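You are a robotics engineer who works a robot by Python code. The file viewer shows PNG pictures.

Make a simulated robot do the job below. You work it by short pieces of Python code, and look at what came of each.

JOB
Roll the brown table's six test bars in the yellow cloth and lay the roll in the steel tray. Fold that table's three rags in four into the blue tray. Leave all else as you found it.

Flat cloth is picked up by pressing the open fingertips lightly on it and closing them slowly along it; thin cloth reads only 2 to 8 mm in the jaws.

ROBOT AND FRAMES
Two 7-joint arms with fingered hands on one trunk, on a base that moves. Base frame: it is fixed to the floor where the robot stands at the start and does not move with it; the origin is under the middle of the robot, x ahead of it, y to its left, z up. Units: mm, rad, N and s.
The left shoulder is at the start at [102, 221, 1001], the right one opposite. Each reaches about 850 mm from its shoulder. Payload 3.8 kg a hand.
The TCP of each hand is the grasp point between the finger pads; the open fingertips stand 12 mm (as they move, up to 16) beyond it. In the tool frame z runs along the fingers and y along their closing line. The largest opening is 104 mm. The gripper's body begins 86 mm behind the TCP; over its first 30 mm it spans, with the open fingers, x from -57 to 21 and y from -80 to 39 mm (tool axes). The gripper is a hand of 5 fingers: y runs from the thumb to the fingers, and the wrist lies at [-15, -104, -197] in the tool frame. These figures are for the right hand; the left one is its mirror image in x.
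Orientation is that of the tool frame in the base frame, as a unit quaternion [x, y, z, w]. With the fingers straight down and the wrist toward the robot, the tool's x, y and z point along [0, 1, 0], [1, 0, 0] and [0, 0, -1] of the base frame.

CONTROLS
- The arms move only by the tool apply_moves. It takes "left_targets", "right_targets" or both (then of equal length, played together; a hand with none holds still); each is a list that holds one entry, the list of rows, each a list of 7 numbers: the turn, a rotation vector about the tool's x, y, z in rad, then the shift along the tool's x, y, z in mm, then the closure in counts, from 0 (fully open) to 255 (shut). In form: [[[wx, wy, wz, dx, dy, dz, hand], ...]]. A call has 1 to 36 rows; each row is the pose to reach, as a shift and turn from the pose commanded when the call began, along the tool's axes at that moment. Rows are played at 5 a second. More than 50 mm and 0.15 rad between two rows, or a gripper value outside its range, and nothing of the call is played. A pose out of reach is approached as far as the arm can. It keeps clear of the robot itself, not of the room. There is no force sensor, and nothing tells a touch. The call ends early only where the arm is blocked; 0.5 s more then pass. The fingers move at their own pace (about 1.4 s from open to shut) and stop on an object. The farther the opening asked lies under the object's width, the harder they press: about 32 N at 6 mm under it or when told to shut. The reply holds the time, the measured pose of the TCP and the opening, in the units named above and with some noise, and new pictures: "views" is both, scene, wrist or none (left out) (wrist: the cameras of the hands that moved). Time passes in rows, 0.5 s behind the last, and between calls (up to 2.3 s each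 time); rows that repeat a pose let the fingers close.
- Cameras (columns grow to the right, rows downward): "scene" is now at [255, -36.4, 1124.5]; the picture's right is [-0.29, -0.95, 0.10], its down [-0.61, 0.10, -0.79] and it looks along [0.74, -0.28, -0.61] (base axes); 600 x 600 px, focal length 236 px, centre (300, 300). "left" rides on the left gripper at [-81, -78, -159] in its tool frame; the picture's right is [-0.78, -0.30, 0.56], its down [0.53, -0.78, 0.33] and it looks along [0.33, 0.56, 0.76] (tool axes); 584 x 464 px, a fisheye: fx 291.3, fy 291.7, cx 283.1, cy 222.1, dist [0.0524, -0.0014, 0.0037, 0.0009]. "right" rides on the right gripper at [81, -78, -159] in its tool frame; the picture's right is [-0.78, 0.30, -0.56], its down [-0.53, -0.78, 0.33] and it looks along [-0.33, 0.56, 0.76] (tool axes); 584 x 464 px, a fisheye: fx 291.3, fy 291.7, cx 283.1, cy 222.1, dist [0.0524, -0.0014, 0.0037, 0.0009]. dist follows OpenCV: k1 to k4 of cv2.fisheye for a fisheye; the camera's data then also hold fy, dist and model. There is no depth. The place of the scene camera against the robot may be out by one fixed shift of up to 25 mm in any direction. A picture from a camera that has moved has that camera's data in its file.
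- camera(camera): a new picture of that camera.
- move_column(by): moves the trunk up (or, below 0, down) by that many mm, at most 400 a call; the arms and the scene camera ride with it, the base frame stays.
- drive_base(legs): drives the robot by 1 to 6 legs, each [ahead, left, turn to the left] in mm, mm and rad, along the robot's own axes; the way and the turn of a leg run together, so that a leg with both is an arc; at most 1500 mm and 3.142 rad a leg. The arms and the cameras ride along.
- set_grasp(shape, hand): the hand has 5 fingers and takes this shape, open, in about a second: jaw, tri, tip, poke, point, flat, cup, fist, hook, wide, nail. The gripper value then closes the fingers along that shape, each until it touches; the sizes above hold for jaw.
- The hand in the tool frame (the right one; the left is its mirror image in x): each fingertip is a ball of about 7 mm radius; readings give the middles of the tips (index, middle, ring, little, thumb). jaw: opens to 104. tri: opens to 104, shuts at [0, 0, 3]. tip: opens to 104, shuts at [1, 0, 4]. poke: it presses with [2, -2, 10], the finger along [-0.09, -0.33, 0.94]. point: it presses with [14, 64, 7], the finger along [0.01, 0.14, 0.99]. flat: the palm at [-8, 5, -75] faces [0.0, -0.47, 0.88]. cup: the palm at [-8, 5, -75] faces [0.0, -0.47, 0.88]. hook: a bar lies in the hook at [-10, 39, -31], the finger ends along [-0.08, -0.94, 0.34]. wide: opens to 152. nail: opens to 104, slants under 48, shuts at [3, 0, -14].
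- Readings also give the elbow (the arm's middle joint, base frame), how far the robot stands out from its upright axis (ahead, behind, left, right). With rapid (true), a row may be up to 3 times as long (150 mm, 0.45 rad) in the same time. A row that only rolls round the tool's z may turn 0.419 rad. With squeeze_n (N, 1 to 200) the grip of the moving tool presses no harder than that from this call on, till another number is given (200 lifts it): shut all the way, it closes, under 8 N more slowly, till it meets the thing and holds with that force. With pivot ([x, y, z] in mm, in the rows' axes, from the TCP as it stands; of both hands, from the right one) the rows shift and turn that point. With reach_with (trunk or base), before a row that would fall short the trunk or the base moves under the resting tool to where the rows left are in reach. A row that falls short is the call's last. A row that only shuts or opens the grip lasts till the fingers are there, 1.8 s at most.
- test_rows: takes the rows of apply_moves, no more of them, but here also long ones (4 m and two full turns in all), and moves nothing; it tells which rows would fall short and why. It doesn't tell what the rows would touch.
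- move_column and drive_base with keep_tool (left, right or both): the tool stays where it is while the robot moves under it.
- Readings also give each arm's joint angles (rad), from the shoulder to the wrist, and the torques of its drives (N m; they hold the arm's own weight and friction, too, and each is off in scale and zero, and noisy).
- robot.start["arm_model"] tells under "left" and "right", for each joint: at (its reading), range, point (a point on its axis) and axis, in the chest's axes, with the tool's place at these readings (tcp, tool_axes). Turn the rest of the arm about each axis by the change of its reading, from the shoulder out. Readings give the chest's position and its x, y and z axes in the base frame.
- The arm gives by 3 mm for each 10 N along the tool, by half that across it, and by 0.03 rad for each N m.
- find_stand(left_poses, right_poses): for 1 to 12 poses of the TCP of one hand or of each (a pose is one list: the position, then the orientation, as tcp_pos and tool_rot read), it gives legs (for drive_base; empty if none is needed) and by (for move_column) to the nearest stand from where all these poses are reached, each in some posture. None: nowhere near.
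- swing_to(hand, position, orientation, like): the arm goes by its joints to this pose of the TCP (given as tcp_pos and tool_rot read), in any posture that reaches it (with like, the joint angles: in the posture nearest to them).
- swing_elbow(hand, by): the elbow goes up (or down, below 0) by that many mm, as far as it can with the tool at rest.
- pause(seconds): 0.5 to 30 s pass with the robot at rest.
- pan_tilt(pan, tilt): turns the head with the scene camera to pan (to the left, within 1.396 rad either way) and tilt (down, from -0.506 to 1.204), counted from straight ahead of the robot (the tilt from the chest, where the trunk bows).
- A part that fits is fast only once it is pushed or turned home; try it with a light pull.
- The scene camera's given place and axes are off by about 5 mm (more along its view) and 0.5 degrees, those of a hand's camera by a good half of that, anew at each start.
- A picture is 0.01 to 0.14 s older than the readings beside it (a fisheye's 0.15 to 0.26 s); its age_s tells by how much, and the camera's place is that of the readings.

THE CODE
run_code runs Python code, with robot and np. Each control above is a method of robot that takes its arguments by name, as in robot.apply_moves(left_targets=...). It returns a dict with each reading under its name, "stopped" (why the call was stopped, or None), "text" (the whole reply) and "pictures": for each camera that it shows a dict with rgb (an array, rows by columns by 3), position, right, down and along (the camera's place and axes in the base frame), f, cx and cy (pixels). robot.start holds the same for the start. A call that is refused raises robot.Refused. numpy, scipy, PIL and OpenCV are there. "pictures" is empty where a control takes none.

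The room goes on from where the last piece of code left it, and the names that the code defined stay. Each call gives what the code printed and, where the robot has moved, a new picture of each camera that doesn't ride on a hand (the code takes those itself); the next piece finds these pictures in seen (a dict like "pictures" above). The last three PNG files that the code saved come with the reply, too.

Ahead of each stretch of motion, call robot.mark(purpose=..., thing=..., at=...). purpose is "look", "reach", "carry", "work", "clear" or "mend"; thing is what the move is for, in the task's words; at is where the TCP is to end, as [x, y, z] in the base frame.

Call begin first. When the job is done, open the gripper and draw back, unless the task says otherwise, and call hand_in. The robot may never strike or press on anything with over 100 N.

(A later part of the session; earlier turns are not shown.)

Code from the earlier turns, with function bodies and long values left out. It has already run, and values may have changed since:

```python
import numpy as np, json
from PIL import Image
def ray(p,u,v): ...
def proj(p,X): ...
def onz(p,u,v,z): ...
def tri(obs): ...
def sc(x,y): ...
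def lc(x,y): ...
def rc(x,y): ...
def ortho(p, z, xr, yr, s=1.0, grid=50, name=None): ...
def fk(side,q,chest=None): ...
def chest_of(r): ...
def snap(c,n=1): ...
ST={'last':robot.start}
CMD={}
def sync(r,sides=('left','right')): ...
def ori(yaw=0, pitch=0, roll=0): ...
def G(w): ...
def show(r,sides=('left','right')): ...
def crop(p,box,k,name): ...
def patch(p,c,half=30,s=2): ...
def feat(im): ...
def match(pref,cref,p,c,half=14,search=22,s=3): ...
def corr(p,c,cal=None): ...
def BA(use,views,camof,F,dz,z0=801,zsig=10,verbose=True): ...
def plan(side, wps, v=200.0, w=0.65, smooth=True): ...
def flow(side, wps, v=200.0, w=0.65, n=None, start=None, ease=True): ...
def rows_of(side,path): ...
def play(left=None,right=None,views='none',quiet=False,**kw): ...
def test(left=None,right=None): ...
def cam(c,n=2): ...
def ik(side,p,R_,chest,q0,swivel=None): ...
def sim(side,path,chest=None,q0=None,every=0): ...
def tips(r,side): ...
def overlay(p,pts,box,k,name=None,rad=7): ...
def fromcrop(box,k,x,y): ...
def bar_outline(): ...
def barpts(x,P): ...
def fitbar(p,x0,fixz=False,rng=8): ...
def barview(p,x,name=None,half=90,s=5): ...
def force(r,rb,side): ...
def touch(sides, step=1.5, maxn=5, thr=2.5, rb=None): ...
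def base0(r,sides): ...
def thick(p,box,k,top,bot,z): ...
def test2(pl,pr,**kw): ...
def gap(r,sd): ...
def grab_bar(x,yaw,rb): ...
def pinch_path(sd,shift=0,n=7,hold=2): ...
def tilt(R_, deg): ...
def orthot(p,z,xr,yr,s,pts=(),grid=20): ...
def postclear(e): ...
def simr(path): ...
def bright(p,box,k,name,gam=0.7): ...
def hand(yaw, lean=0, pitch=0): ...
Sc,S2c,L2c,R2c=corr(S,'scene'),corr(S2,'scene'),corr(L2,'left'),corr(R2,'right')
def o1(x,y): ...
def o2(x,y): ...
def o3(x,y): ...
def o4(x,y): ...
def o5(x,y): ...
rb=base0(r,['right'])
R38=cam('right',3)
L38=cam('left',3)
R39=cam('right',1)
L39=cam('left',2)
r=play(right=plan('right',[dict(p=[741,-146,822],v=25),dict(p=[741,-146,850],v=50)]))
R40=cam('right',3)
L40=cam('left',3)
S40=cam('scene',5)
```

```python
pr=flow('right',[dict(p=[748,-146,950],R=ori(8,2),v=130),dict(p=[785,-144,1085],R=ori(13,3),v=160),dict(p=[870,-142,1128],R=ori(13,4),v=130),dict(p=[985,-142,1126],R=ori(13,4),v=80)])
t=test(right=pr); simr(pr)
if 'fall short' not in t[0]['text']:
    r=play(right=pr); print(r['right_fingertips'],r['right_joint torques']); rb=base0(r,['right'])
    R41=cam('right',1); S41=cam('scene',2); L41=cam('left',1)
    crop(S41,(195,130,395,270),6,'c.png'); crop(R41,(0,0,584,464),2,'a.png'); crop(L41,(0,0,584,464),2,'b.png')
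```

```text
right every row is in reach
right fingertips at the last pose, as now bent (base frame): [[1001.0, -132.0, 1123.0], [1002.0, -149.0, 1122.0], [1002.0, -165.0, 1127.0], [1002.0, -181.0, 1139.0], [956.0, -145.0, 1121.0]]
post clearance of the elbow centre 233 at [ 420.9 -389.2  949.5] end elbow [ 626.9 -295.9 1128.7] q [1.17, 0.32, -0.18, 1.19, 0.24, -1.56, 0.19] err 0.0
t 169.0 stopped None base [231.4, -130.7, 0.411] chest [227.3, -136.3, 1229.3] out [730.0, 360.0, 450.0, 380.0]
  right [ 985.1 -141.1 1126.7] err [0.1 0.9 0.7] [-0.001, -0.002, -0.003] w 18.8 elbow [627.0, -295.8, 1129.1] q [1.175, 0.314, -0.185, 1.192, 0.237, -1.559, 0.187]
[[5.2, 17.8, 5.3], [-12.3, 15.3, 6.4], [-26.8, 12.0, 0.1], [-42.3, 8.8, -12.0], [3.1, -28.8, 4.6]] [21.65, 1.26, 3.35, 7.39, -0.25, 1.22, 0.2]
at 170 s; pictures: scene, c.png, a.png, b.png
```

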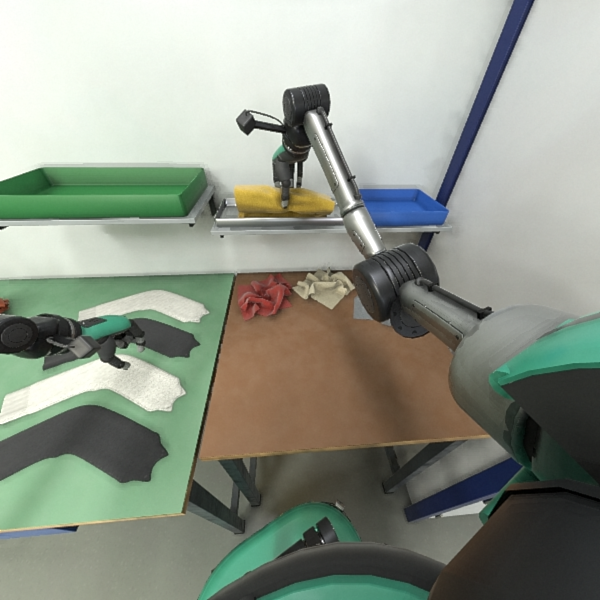

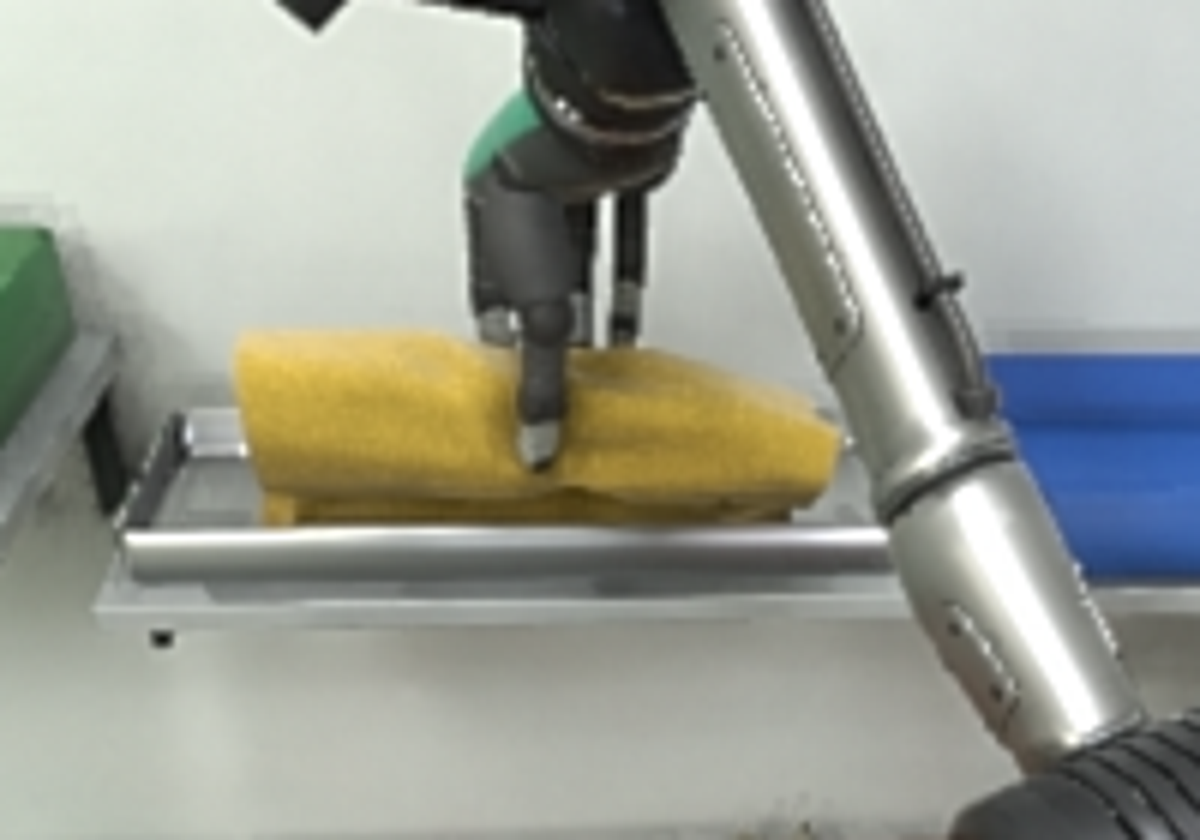

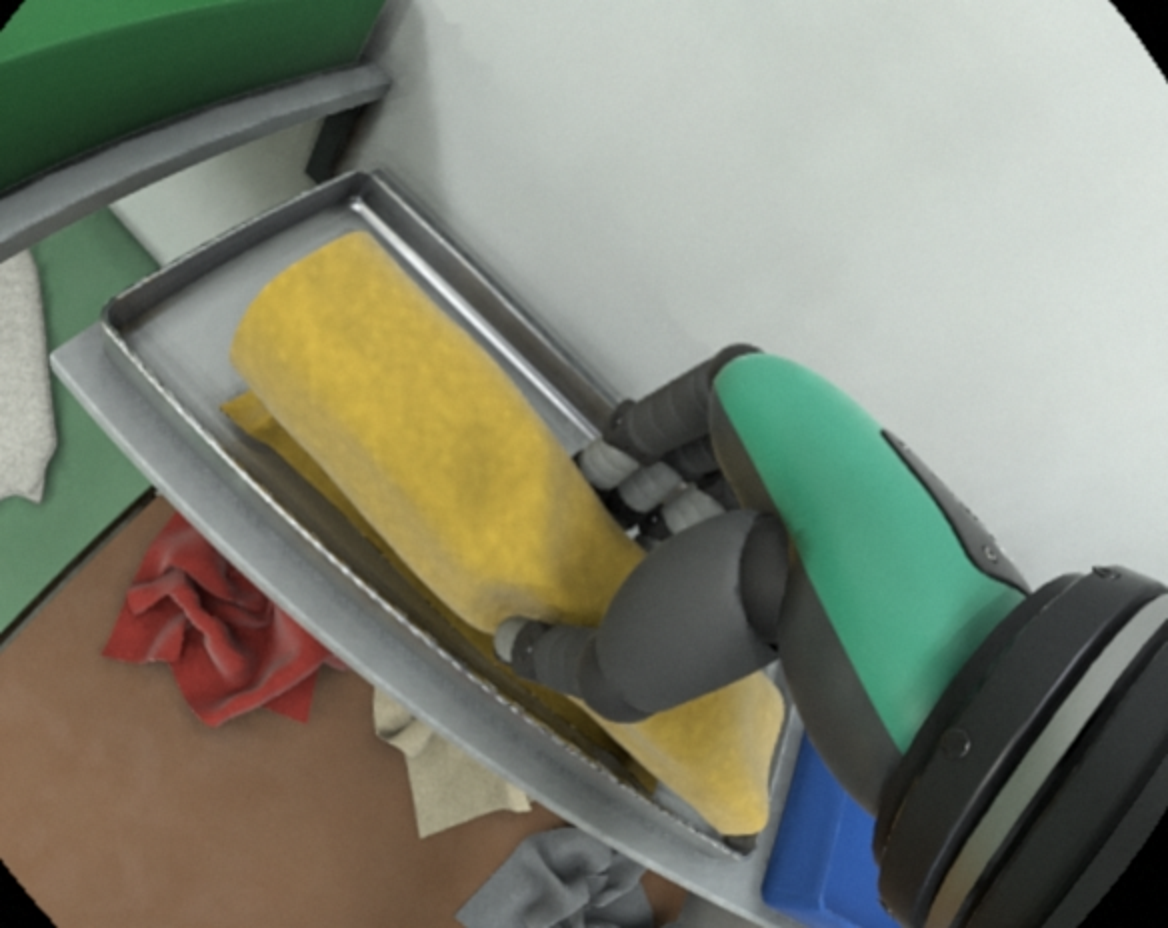

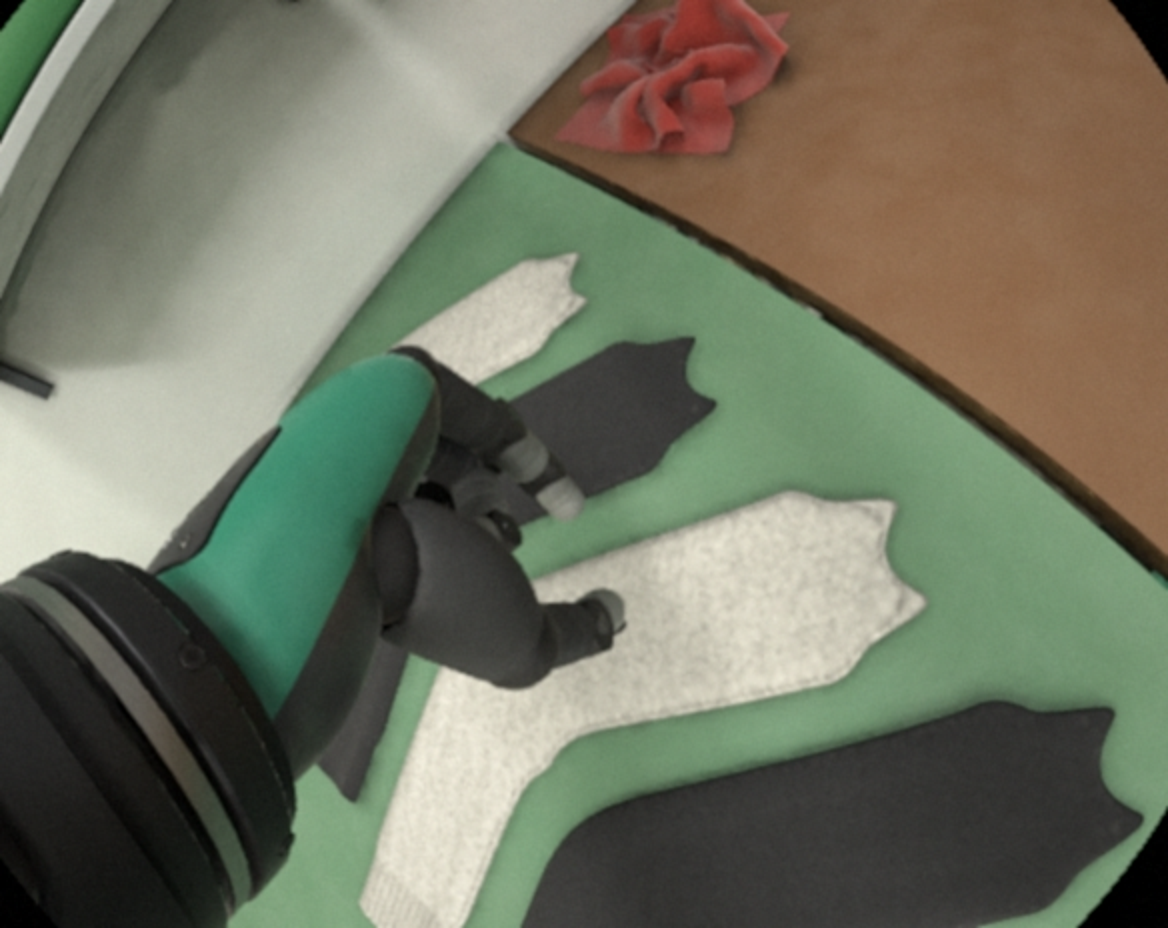

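```python
ortho(R41,1071,(920,1140),(-340,50),2.6,20,name='b.png')
pr=flow('right',[dict(p=[1012,-141,1115],R=ori(14.5,4),v=50),dict(p=[1032,-140,1094],v=40)])
r=play(right=pr); print(force(r,rb,'right'),r['right_fingertips'],r['right_joint torques'])
R42=cam('right',1); S42=cam('scene',2)
crop(S42,(195,130,395,270),6,'c.png'); crop(R42,(0,0,584,464),2,'a.png')
```

```text
t 174.7 stopped None base [231.4, -130.7, 0.411] chest [227.1, -136.3, 1229.3] out [770.0, 360.0, 450.0, 400.0]
  right [1031.9 -139.1 1095.7] err [-0.1  0.9  1.7] [-0.004, -0.006, 0.0] w 18.4 elbow [634.1, -283.0, 1157.0] q [1.285, 0.284, -0.201, 0.86, 0.239, -1.342, 0.103]
(1.2308351220938292, 0.5098523722851235) [[5.2, 17.8, 5.3], [-12.3, 15.3, 6.4], [-26.8, 12.0, 0.1], [-43.0, 8.0, -11.6], [3.1, -28.8, 4.6]] [20.71, 1.63, 2.64, 8.1, -0.05, 0.97, 0.18]
at 175 s; pictures: scene, b.png, c.png, a.png
```

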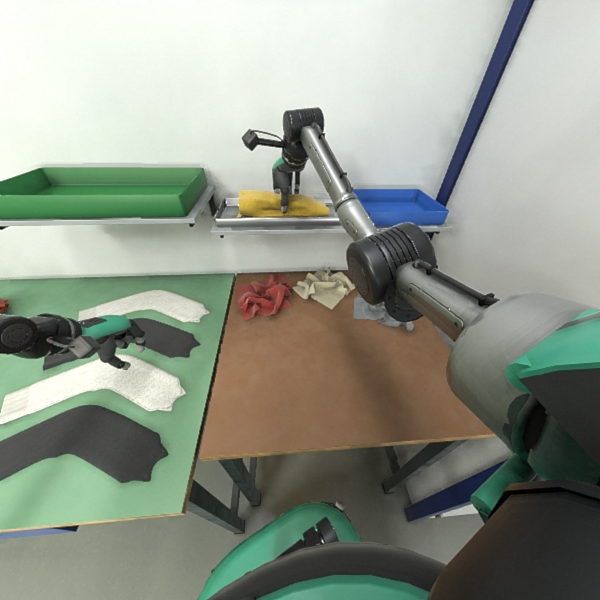

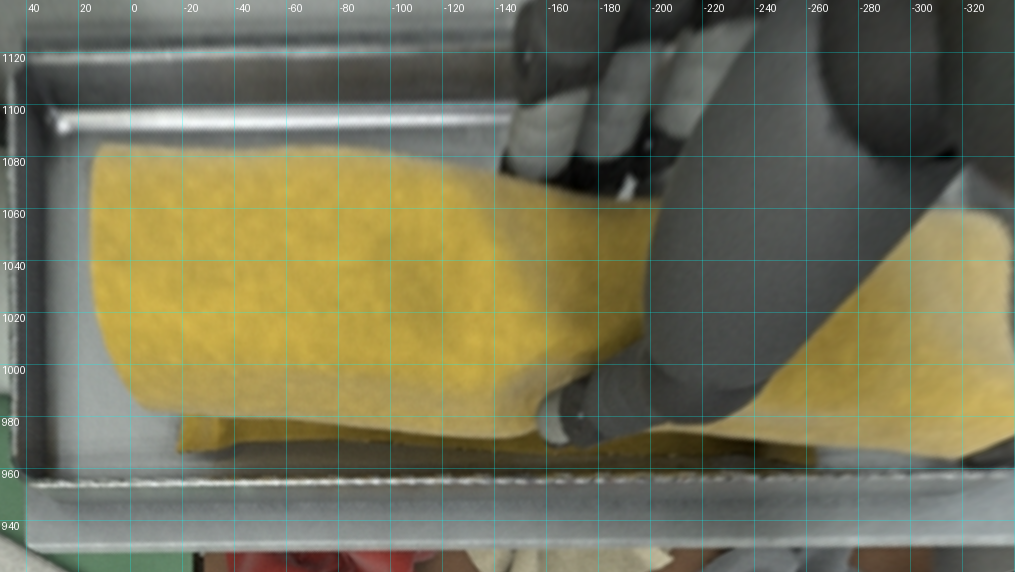

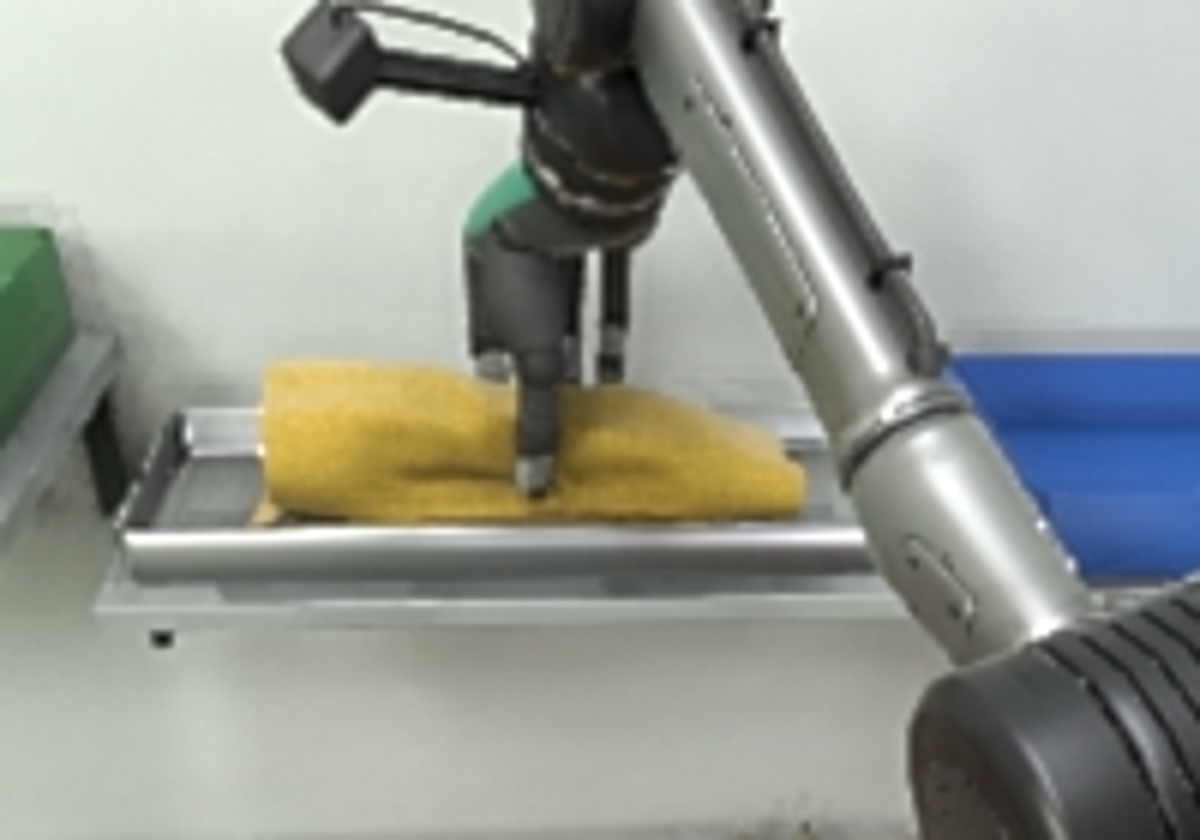

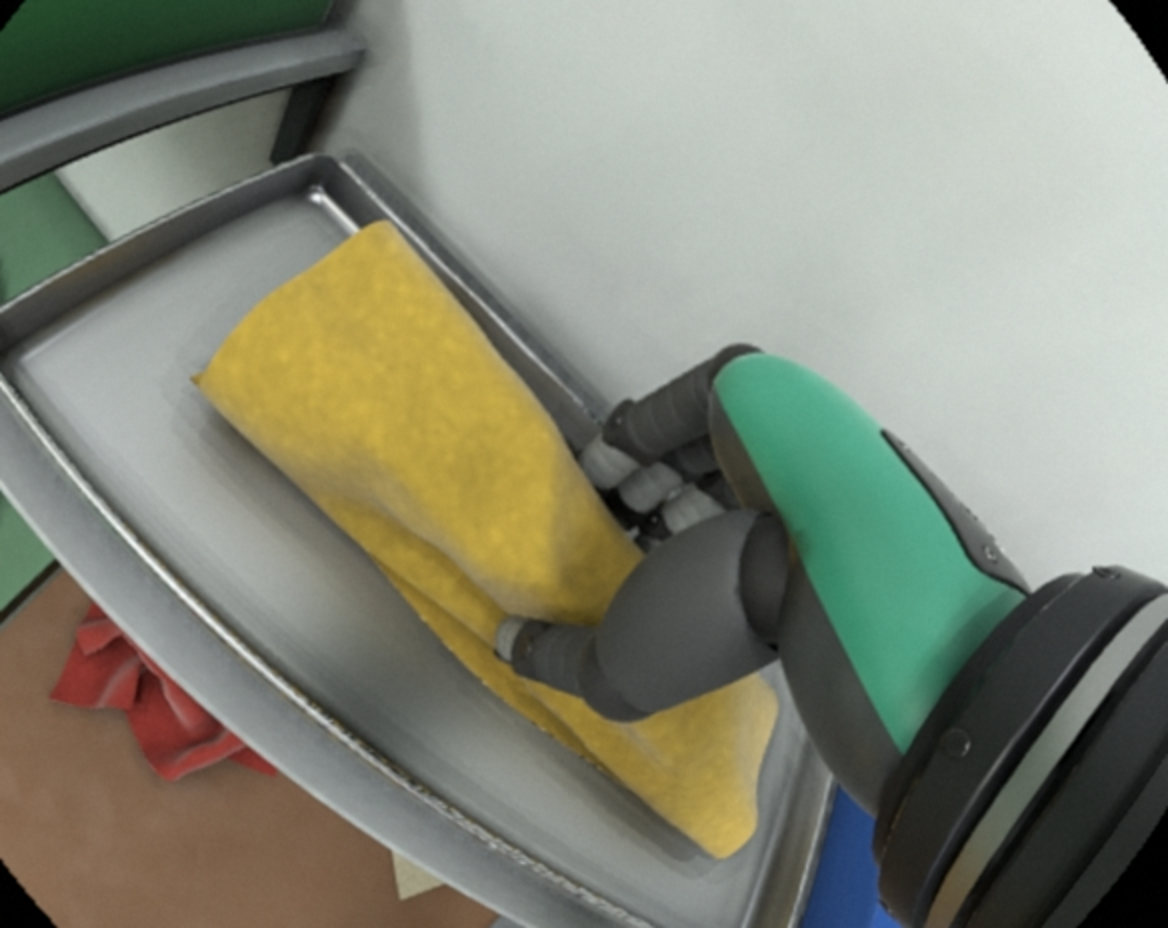

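```python
r=play(right=plan('right',[dict(p=[1032,-140,1085],v=20)]),quiet=True)
res=touch('right',rb=rb,thr=4.5,maxn=2,step=2); r=ST['last']; print(res,r['right_tcp_pos'],r['right_fingertips'])
R43=cam('right',1); crop(R43,(0,0,584,464),2,'a.png')
```

```text
right z 1085.0 F 8.6 +- 0.5 give 6.8 -> 10.5
{'right': np.float64(1088.1501574537974)} [1029.8, -139.0, 1092.5] [[5.2, 17.8, 5.3], [-11.6, 14.5, 6.0], [-26.8, 12.0, 0.1], [-42.6, 9.1, -12.1], [3.1, -28.8, 4.6]]
at 177 s; pictures: scene, a.png
```

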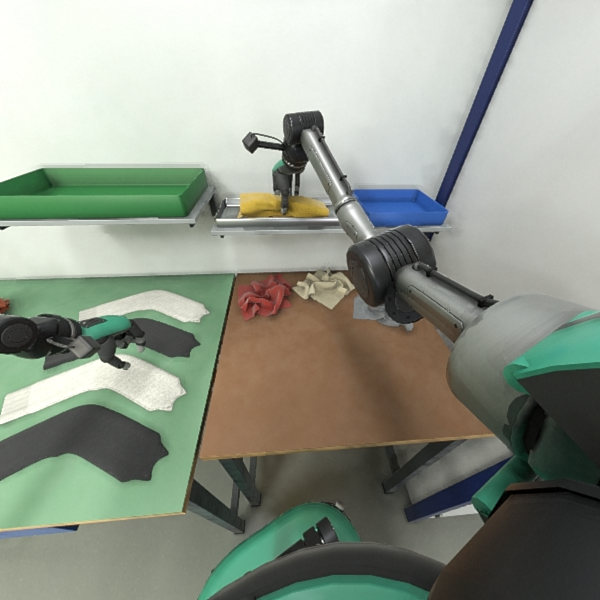

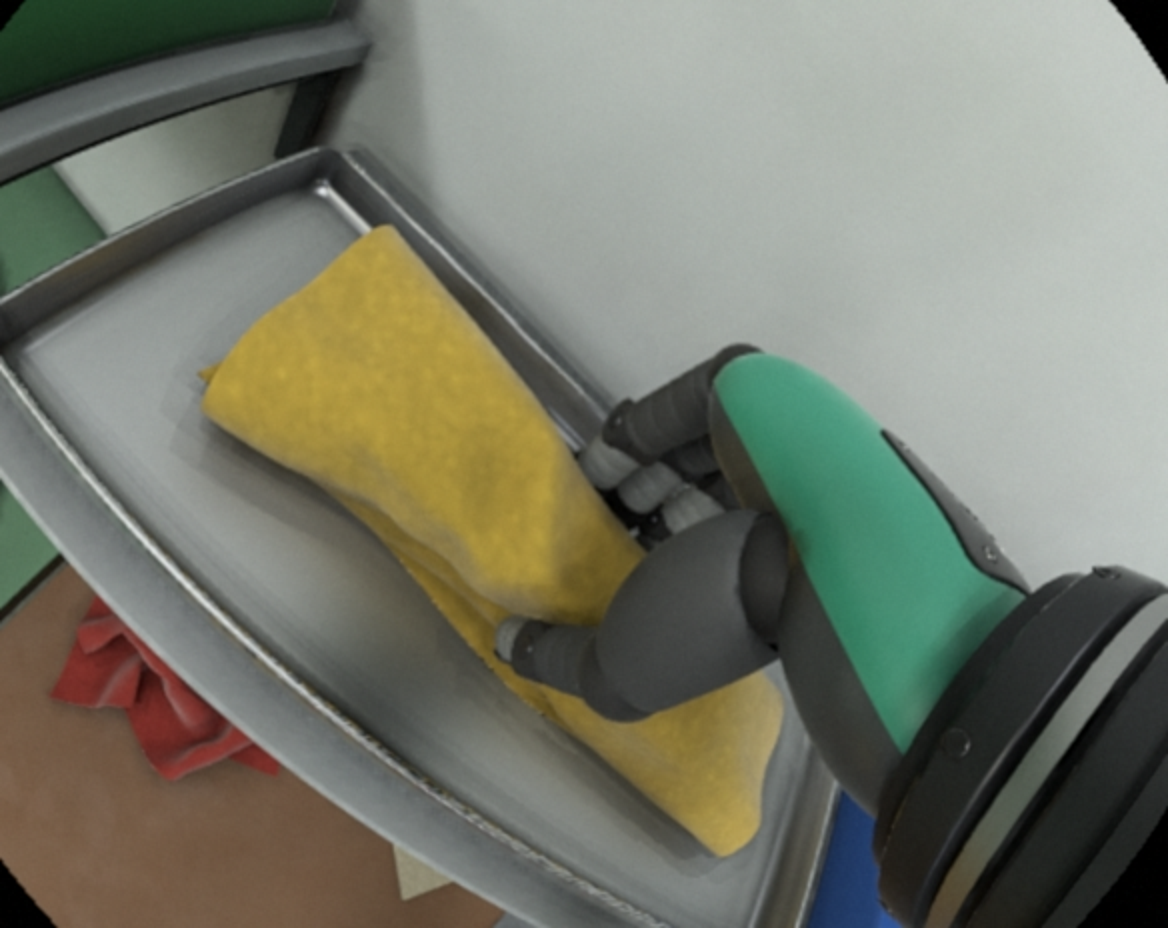

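```python
robot.mark(purpose='clear',thing='roll',at=[900,-200,1175])
pr=plan('right',[dict(p=[1031,-140,1091],n=1),dict(g=G(48),n=1,hold=1),dict(g=G(72),n=3,hold=1),dict(p=[1029,-140,1140],v=70)])
pr+=flow('right',[dict(p=[930,-185,1165],R=ori(14,6),v=150)],start=pr[-1])
r=play(right=pr)
R44=cam('right',3); S44=cam('scene',3)
crop(S44,(195,130,395,270),6,'c.png'); crop(R44,(0,0,584,464),2,'a.png'); ortho(R44,1090,(920,1140),(-340,50),2.6,20,name='b.png')
```

```text
t 181.7 stopped None base [231.4, -130.7, 0.411] chest [227.1, -136.3, 1229.4] out [680.0, 360.0, 450.0, 400.0]
  right [ 929.9 -183.8 1165.3] err [-0.1  1.2  0.3] [-0.001, -0.002, 0.0] w 71.1 elbow [618.2, -326.9, 1103.9] q [1.059, 0.398, -0.093, 1.543, 0.298, -1.766, 0.176]
at 182 s; pictures: scene, c.png, a.png, b.png
```

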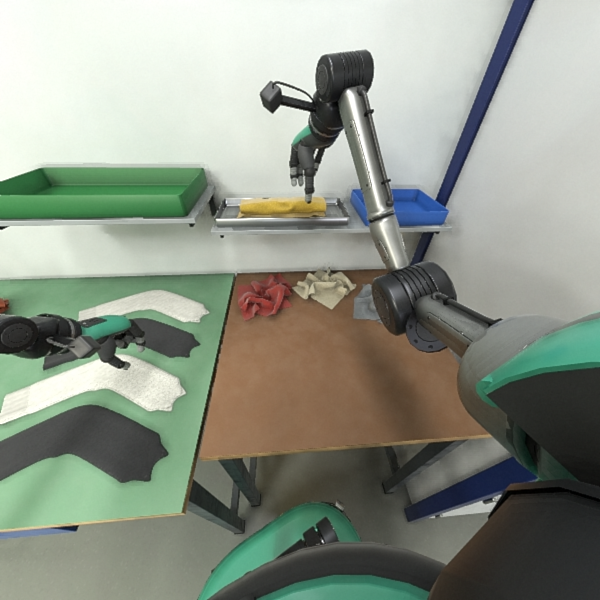

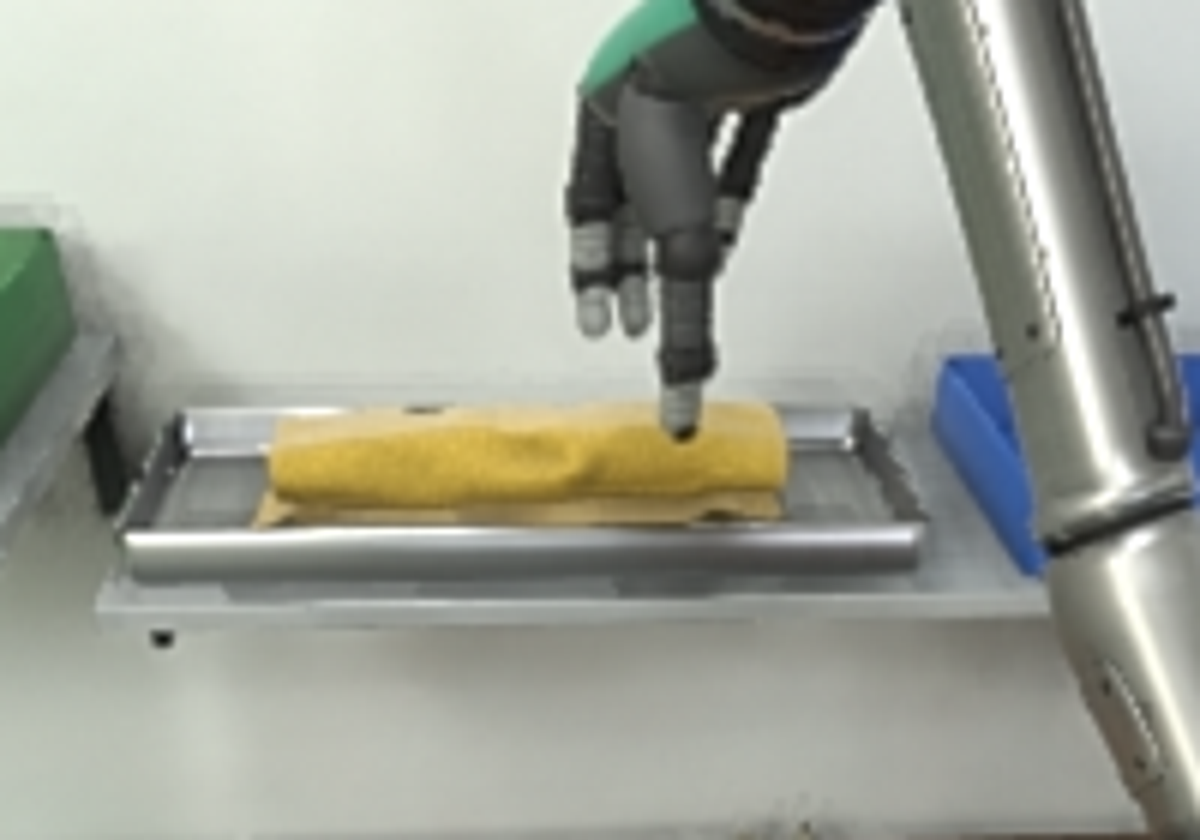

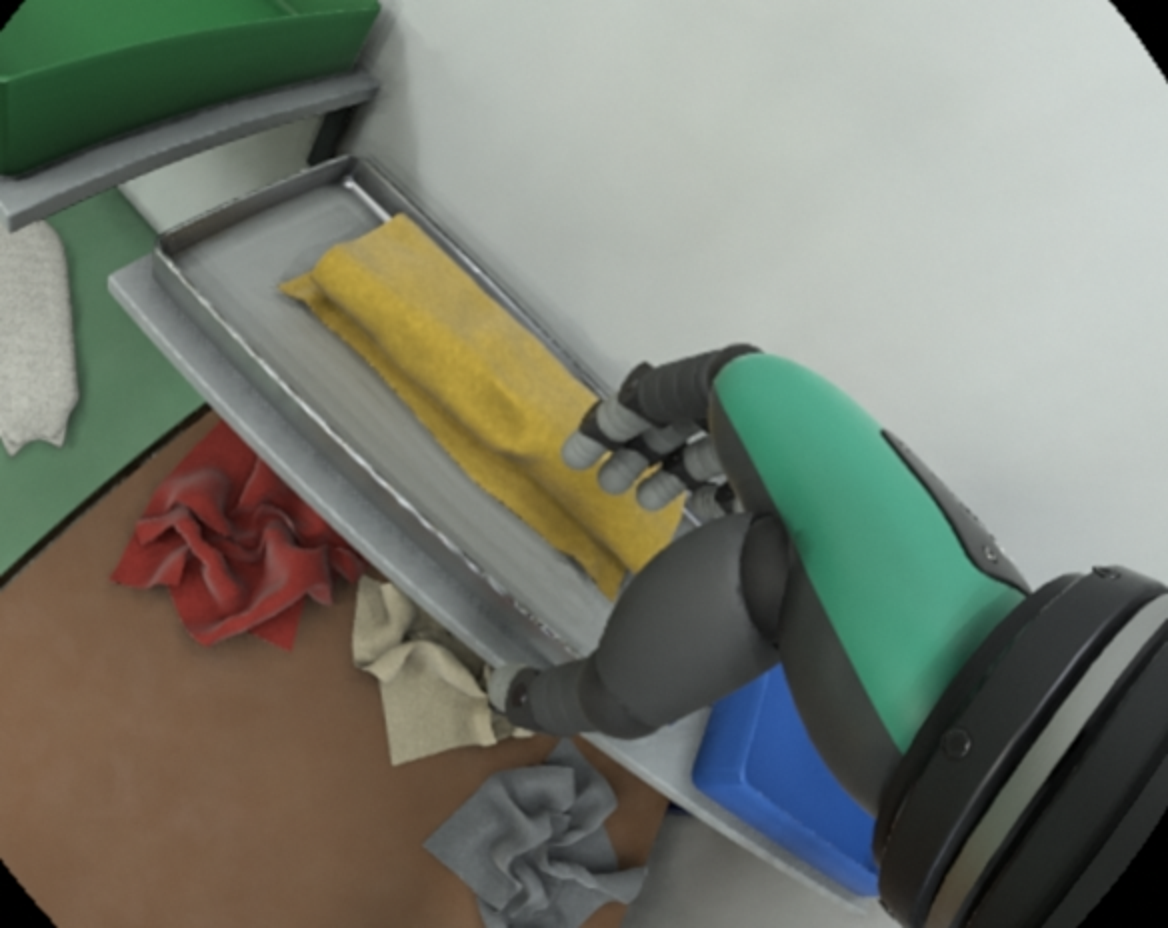

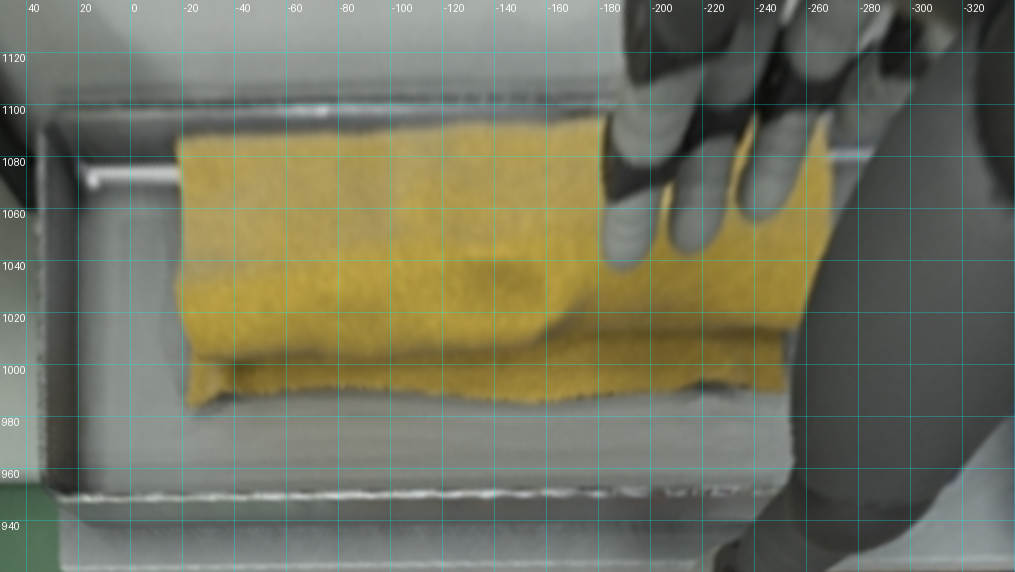

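```python
print(tri([o4(1057,741),o5(88,660)]),tri([o4(1116,739),o5(121,713)]))
A=np.hstack([np.array(ortho(L2c,80,(-100,650),(-450,400),0.85,50)),np.array(ortho(R2c,80,(-100,650),(-750,100),0.85,50))]); Image.fromarray(A).save('a.png')
Image.fromarray(np.hstack([orthot(R38,803,(830,1130),(-230,60),2.5),orthot(L38,803,(830,1130),(-230,60),2.5)])).save('b.png')
crop(R38,(155,25,335,180),7,'c.png')
```

```text
(array([ 209. , -178.4,  159.8]), [0.2, 0.2]) (array([ 160.1, -272.6,  172.7]), [0.6, 0.6])
at 182 s; pictures: a.png, b.png, c.png
```

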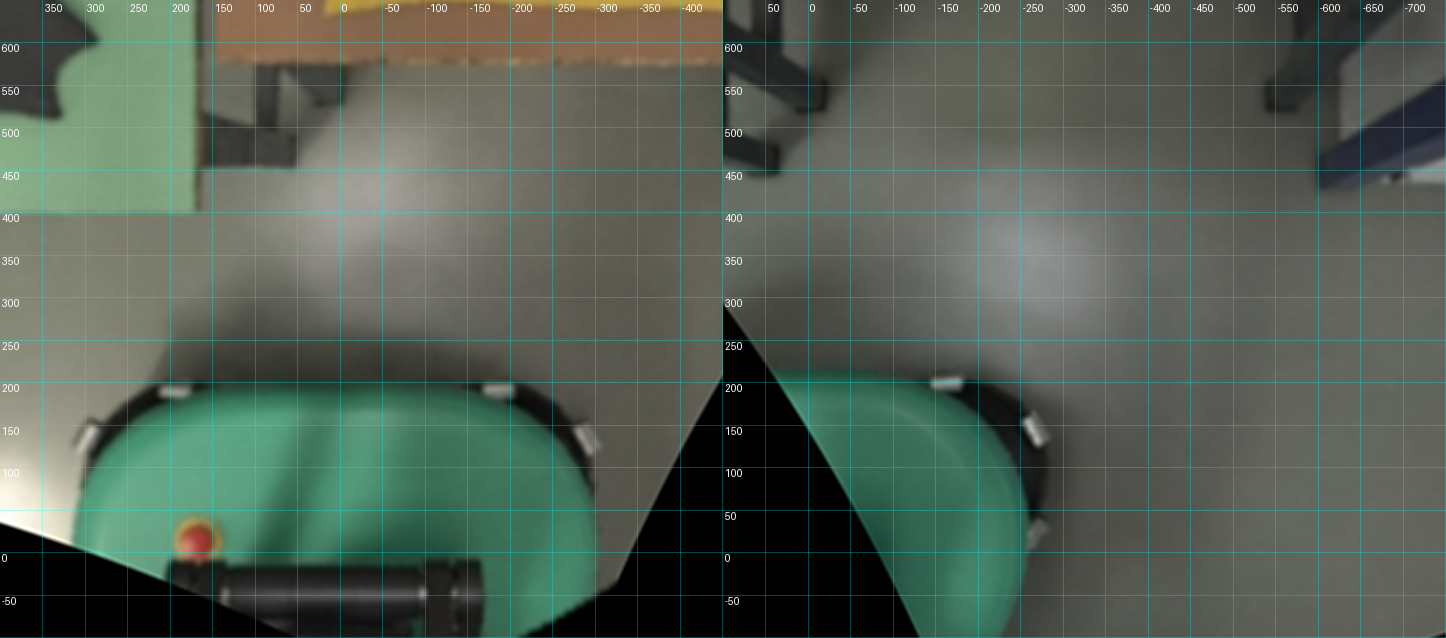

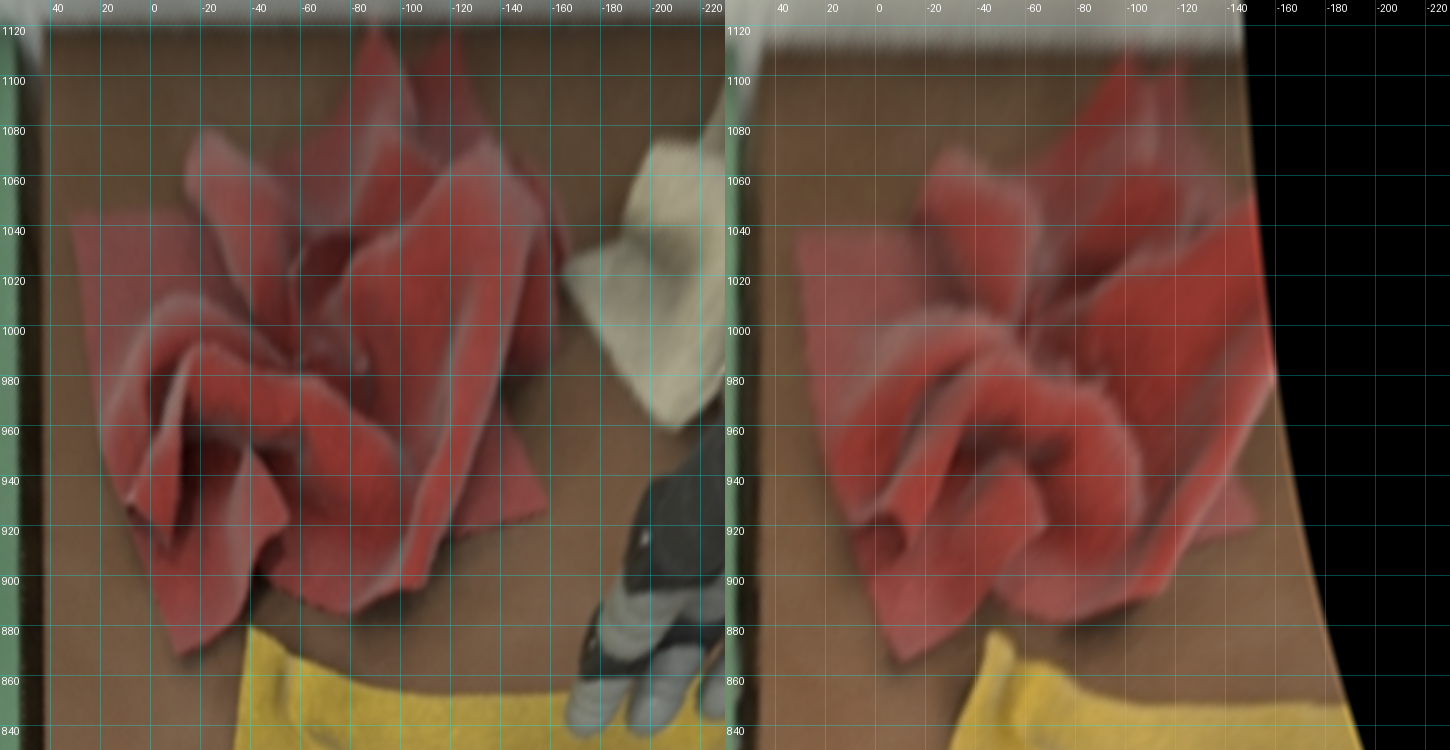

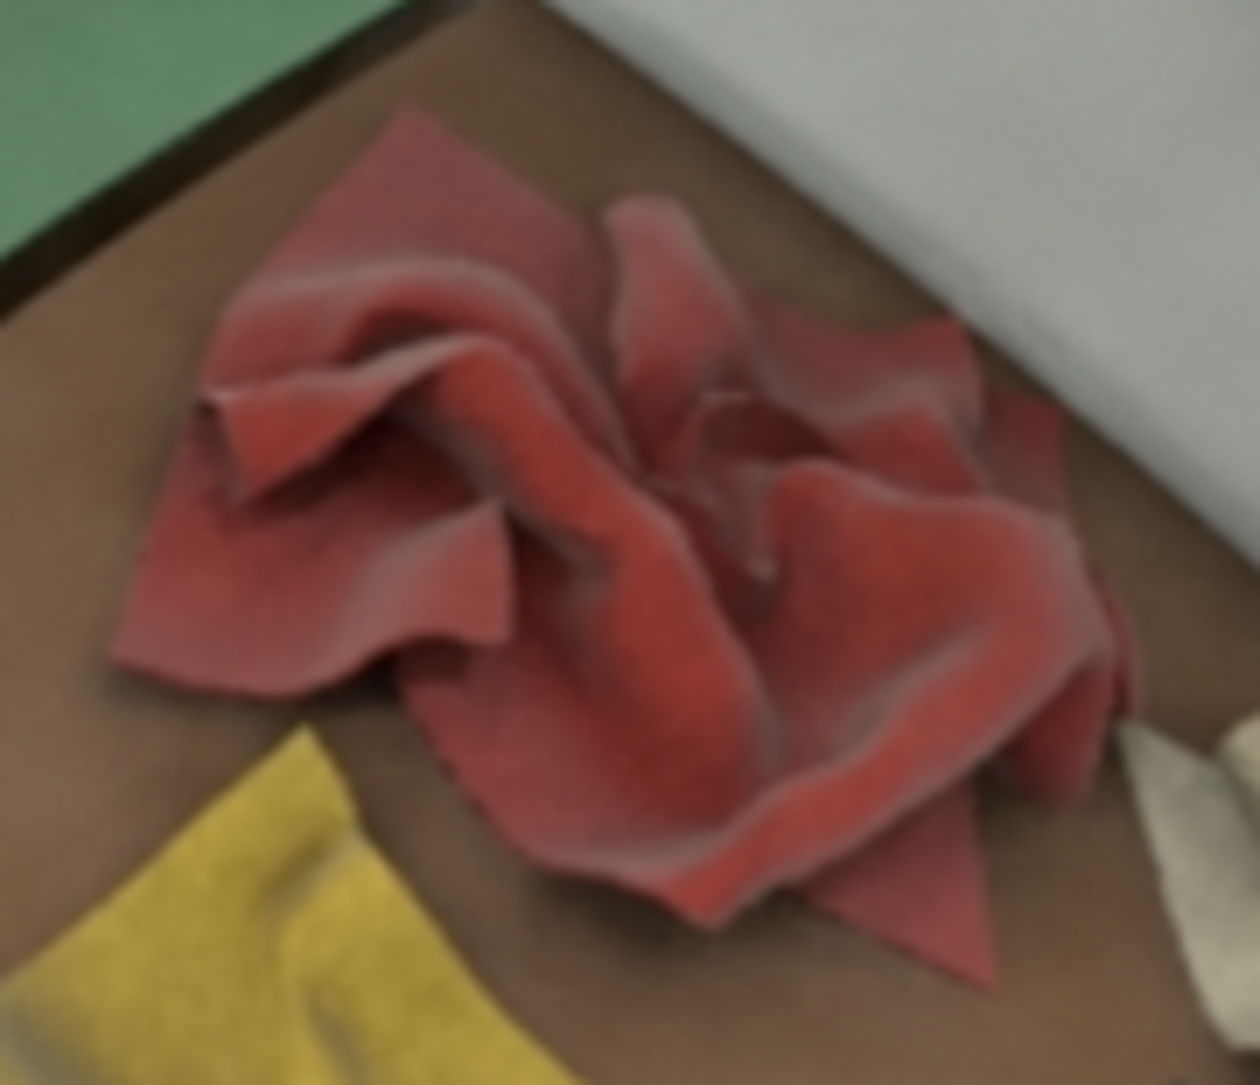

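```python
robot.mark(purpose='reach',thing='red rag',at=[895,-17,835])
r=robot.set_grasp(shape='tip',hand='right'); CMD['right'][2]=0
d=np.array([250-231.4,-175+130.7]); h=(0.411+0.2)/2
r=robot.drive_base(legs=[[float(d@[np.cos(h),np.sin(h)]),float(d@[-np.sin(h),np.cos(h)]),-0.211]]); ST['last']=r; sync(r); show(r)
r=robot.pan_tilt(pan=-0.22,tilt=0.75); ST['last']=r; sync(r)
pl=flow('left',[dict(t=0.8),dict(p=[875,-10,880],R=hand(-25,0),g=G(32)),dict(p=[893,-18,850],v=80)])
pr=flow('right',[dict(p=[830,-330,1130],R=hand(25,10,10),g=G(50)),dict(p=[820,-220,940],R=hand(65,25,15),g=G(32)),dict(p=[905,-150,885],R=hand(80,30,15)),dict(p=[929,-134,862],v=80)])
simr(pr); sim('left',pl); ok=test2(pl,pr)
```

```text
t 184.6 stopped None base [253.9, -176.8, 0.202] chest [244.4, -178.0, 1229.5] out [680.0, 360.0, 450.0, 400.0]
  left [767.6  50.9 900.3] err [0. 0. 0.] [0.0, 0.0, 0.0] w 26.2 elbow [378.1, 226.0, 1042.1] q [0.726, 0.6, -0.702, 1.642, 0.902, -1.154, -0.075]
  right [ 921.2 -372.2 1166.6] err [0. 0. 0.] [0.0, 0.0, 0.0] w 103.9 elbow [587.0, -447.9, 1105.0] q [1.061, 0.398, -0.094, 1.543, 0.298, -1.77, 0.176]
post clearance of the elbow centre 136 at [ 439.6 -486.3  974.6] end elbow [ 531.3 -399.2 1016.4] q [0.72, 0.22, -0.4, 1.07, 1.09, -0.84, -1.47] err 0.0
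left end elbow [ 483.3  105.9 1075.5] wrist [ 804.7   39.7 1047.2] q [1.02, 0.11, -0.8, 0.81, 0.82, -0.92, -0.22] worst 0.1 min-y elbow [ 483.3  105.9 1075.5]
15 every row is in reach
at 186 s; pictures: scene
```

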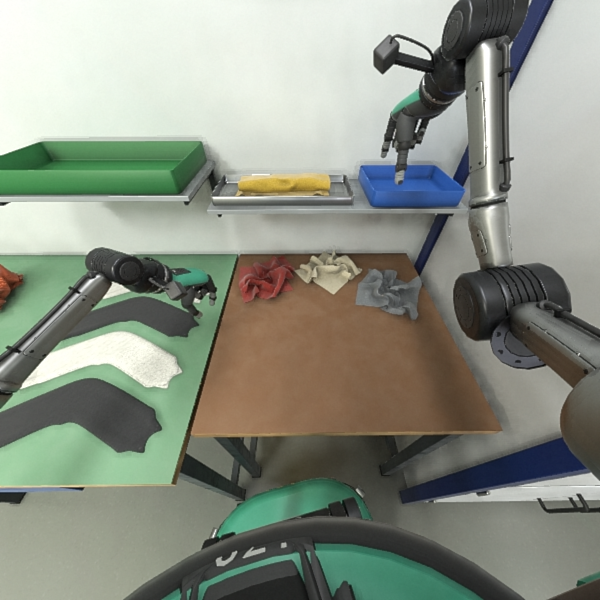

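```python
RB=cam('right',3); ortho(RB,1106,(900,1160),(-620,-320),3,20,name='c.png')
r=play(pl,pr); rb=base0(r,['left','right']); print(r['left_fingertips'],r['right_fingertips'])
L45=cam('left',2);R45=cam('right',2)
Image.fromarray(np.hstack([orthot(L45,803,(830,1030),(-130,60),3.6,tips(r,'left')[[0,4]]),orthot(R45,801,(830,1030),(-230,-40),3.6,tips(r,'right')[[0,4]])])).save('a.png')
Image.fromarray(np.hstack([np.array(Image.fromarray(L45['rgb']).crop((200,120,440,380)).resize((720,780),Image.BICUBIC)),np.array(Image.fromarray(R45['rgb']).crop((130,120,370,380)).resize((720,780),Image.BICUBIC))])).save('b.png')
```

```text
t 189.8 stopped None base [253.9, -176.7, 0.202] chest [244.7, -178.7, 1229.3] out [710.0, 360.0, 330.0, 350.0]
  left [893.1 -17.5 850.1] err [0.1 0.5 0.1] [0.002, 0.004, 0.003] w 28.1 elbow [483.1, 106.1, 1074.9] q [1.021, 0.106, -0.798, 0.812, 0.81, -0.927, -0.227]
  right [ 930.  -134.9  861.2] err [ 1.  -0.9 -0.8] [0.003, -0.006, 0.003] w 33.2 elbow [531.0, -400.9, 1016.2] q [0.724, 0.225, -0.408, 1.075, 1.094, -0.833, -1.466]
[[0.0, 21.7, 3.9], [8.7, -3.5, -47.0], [25.5, -6.8, -55.5], [36.2, -8.2, -62.8], [0.4, -23.8, 3.4]] [[0.2, 22.9, 4.9], [-8.6, -3.9, -46.3], [-25.3, -8.0, -55.4], [-35.8, -7.8, -62.4], [-0.9, -23.1, 3.4]]
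at 190 s; pictures: scene, c.png, a.png, b.png
```

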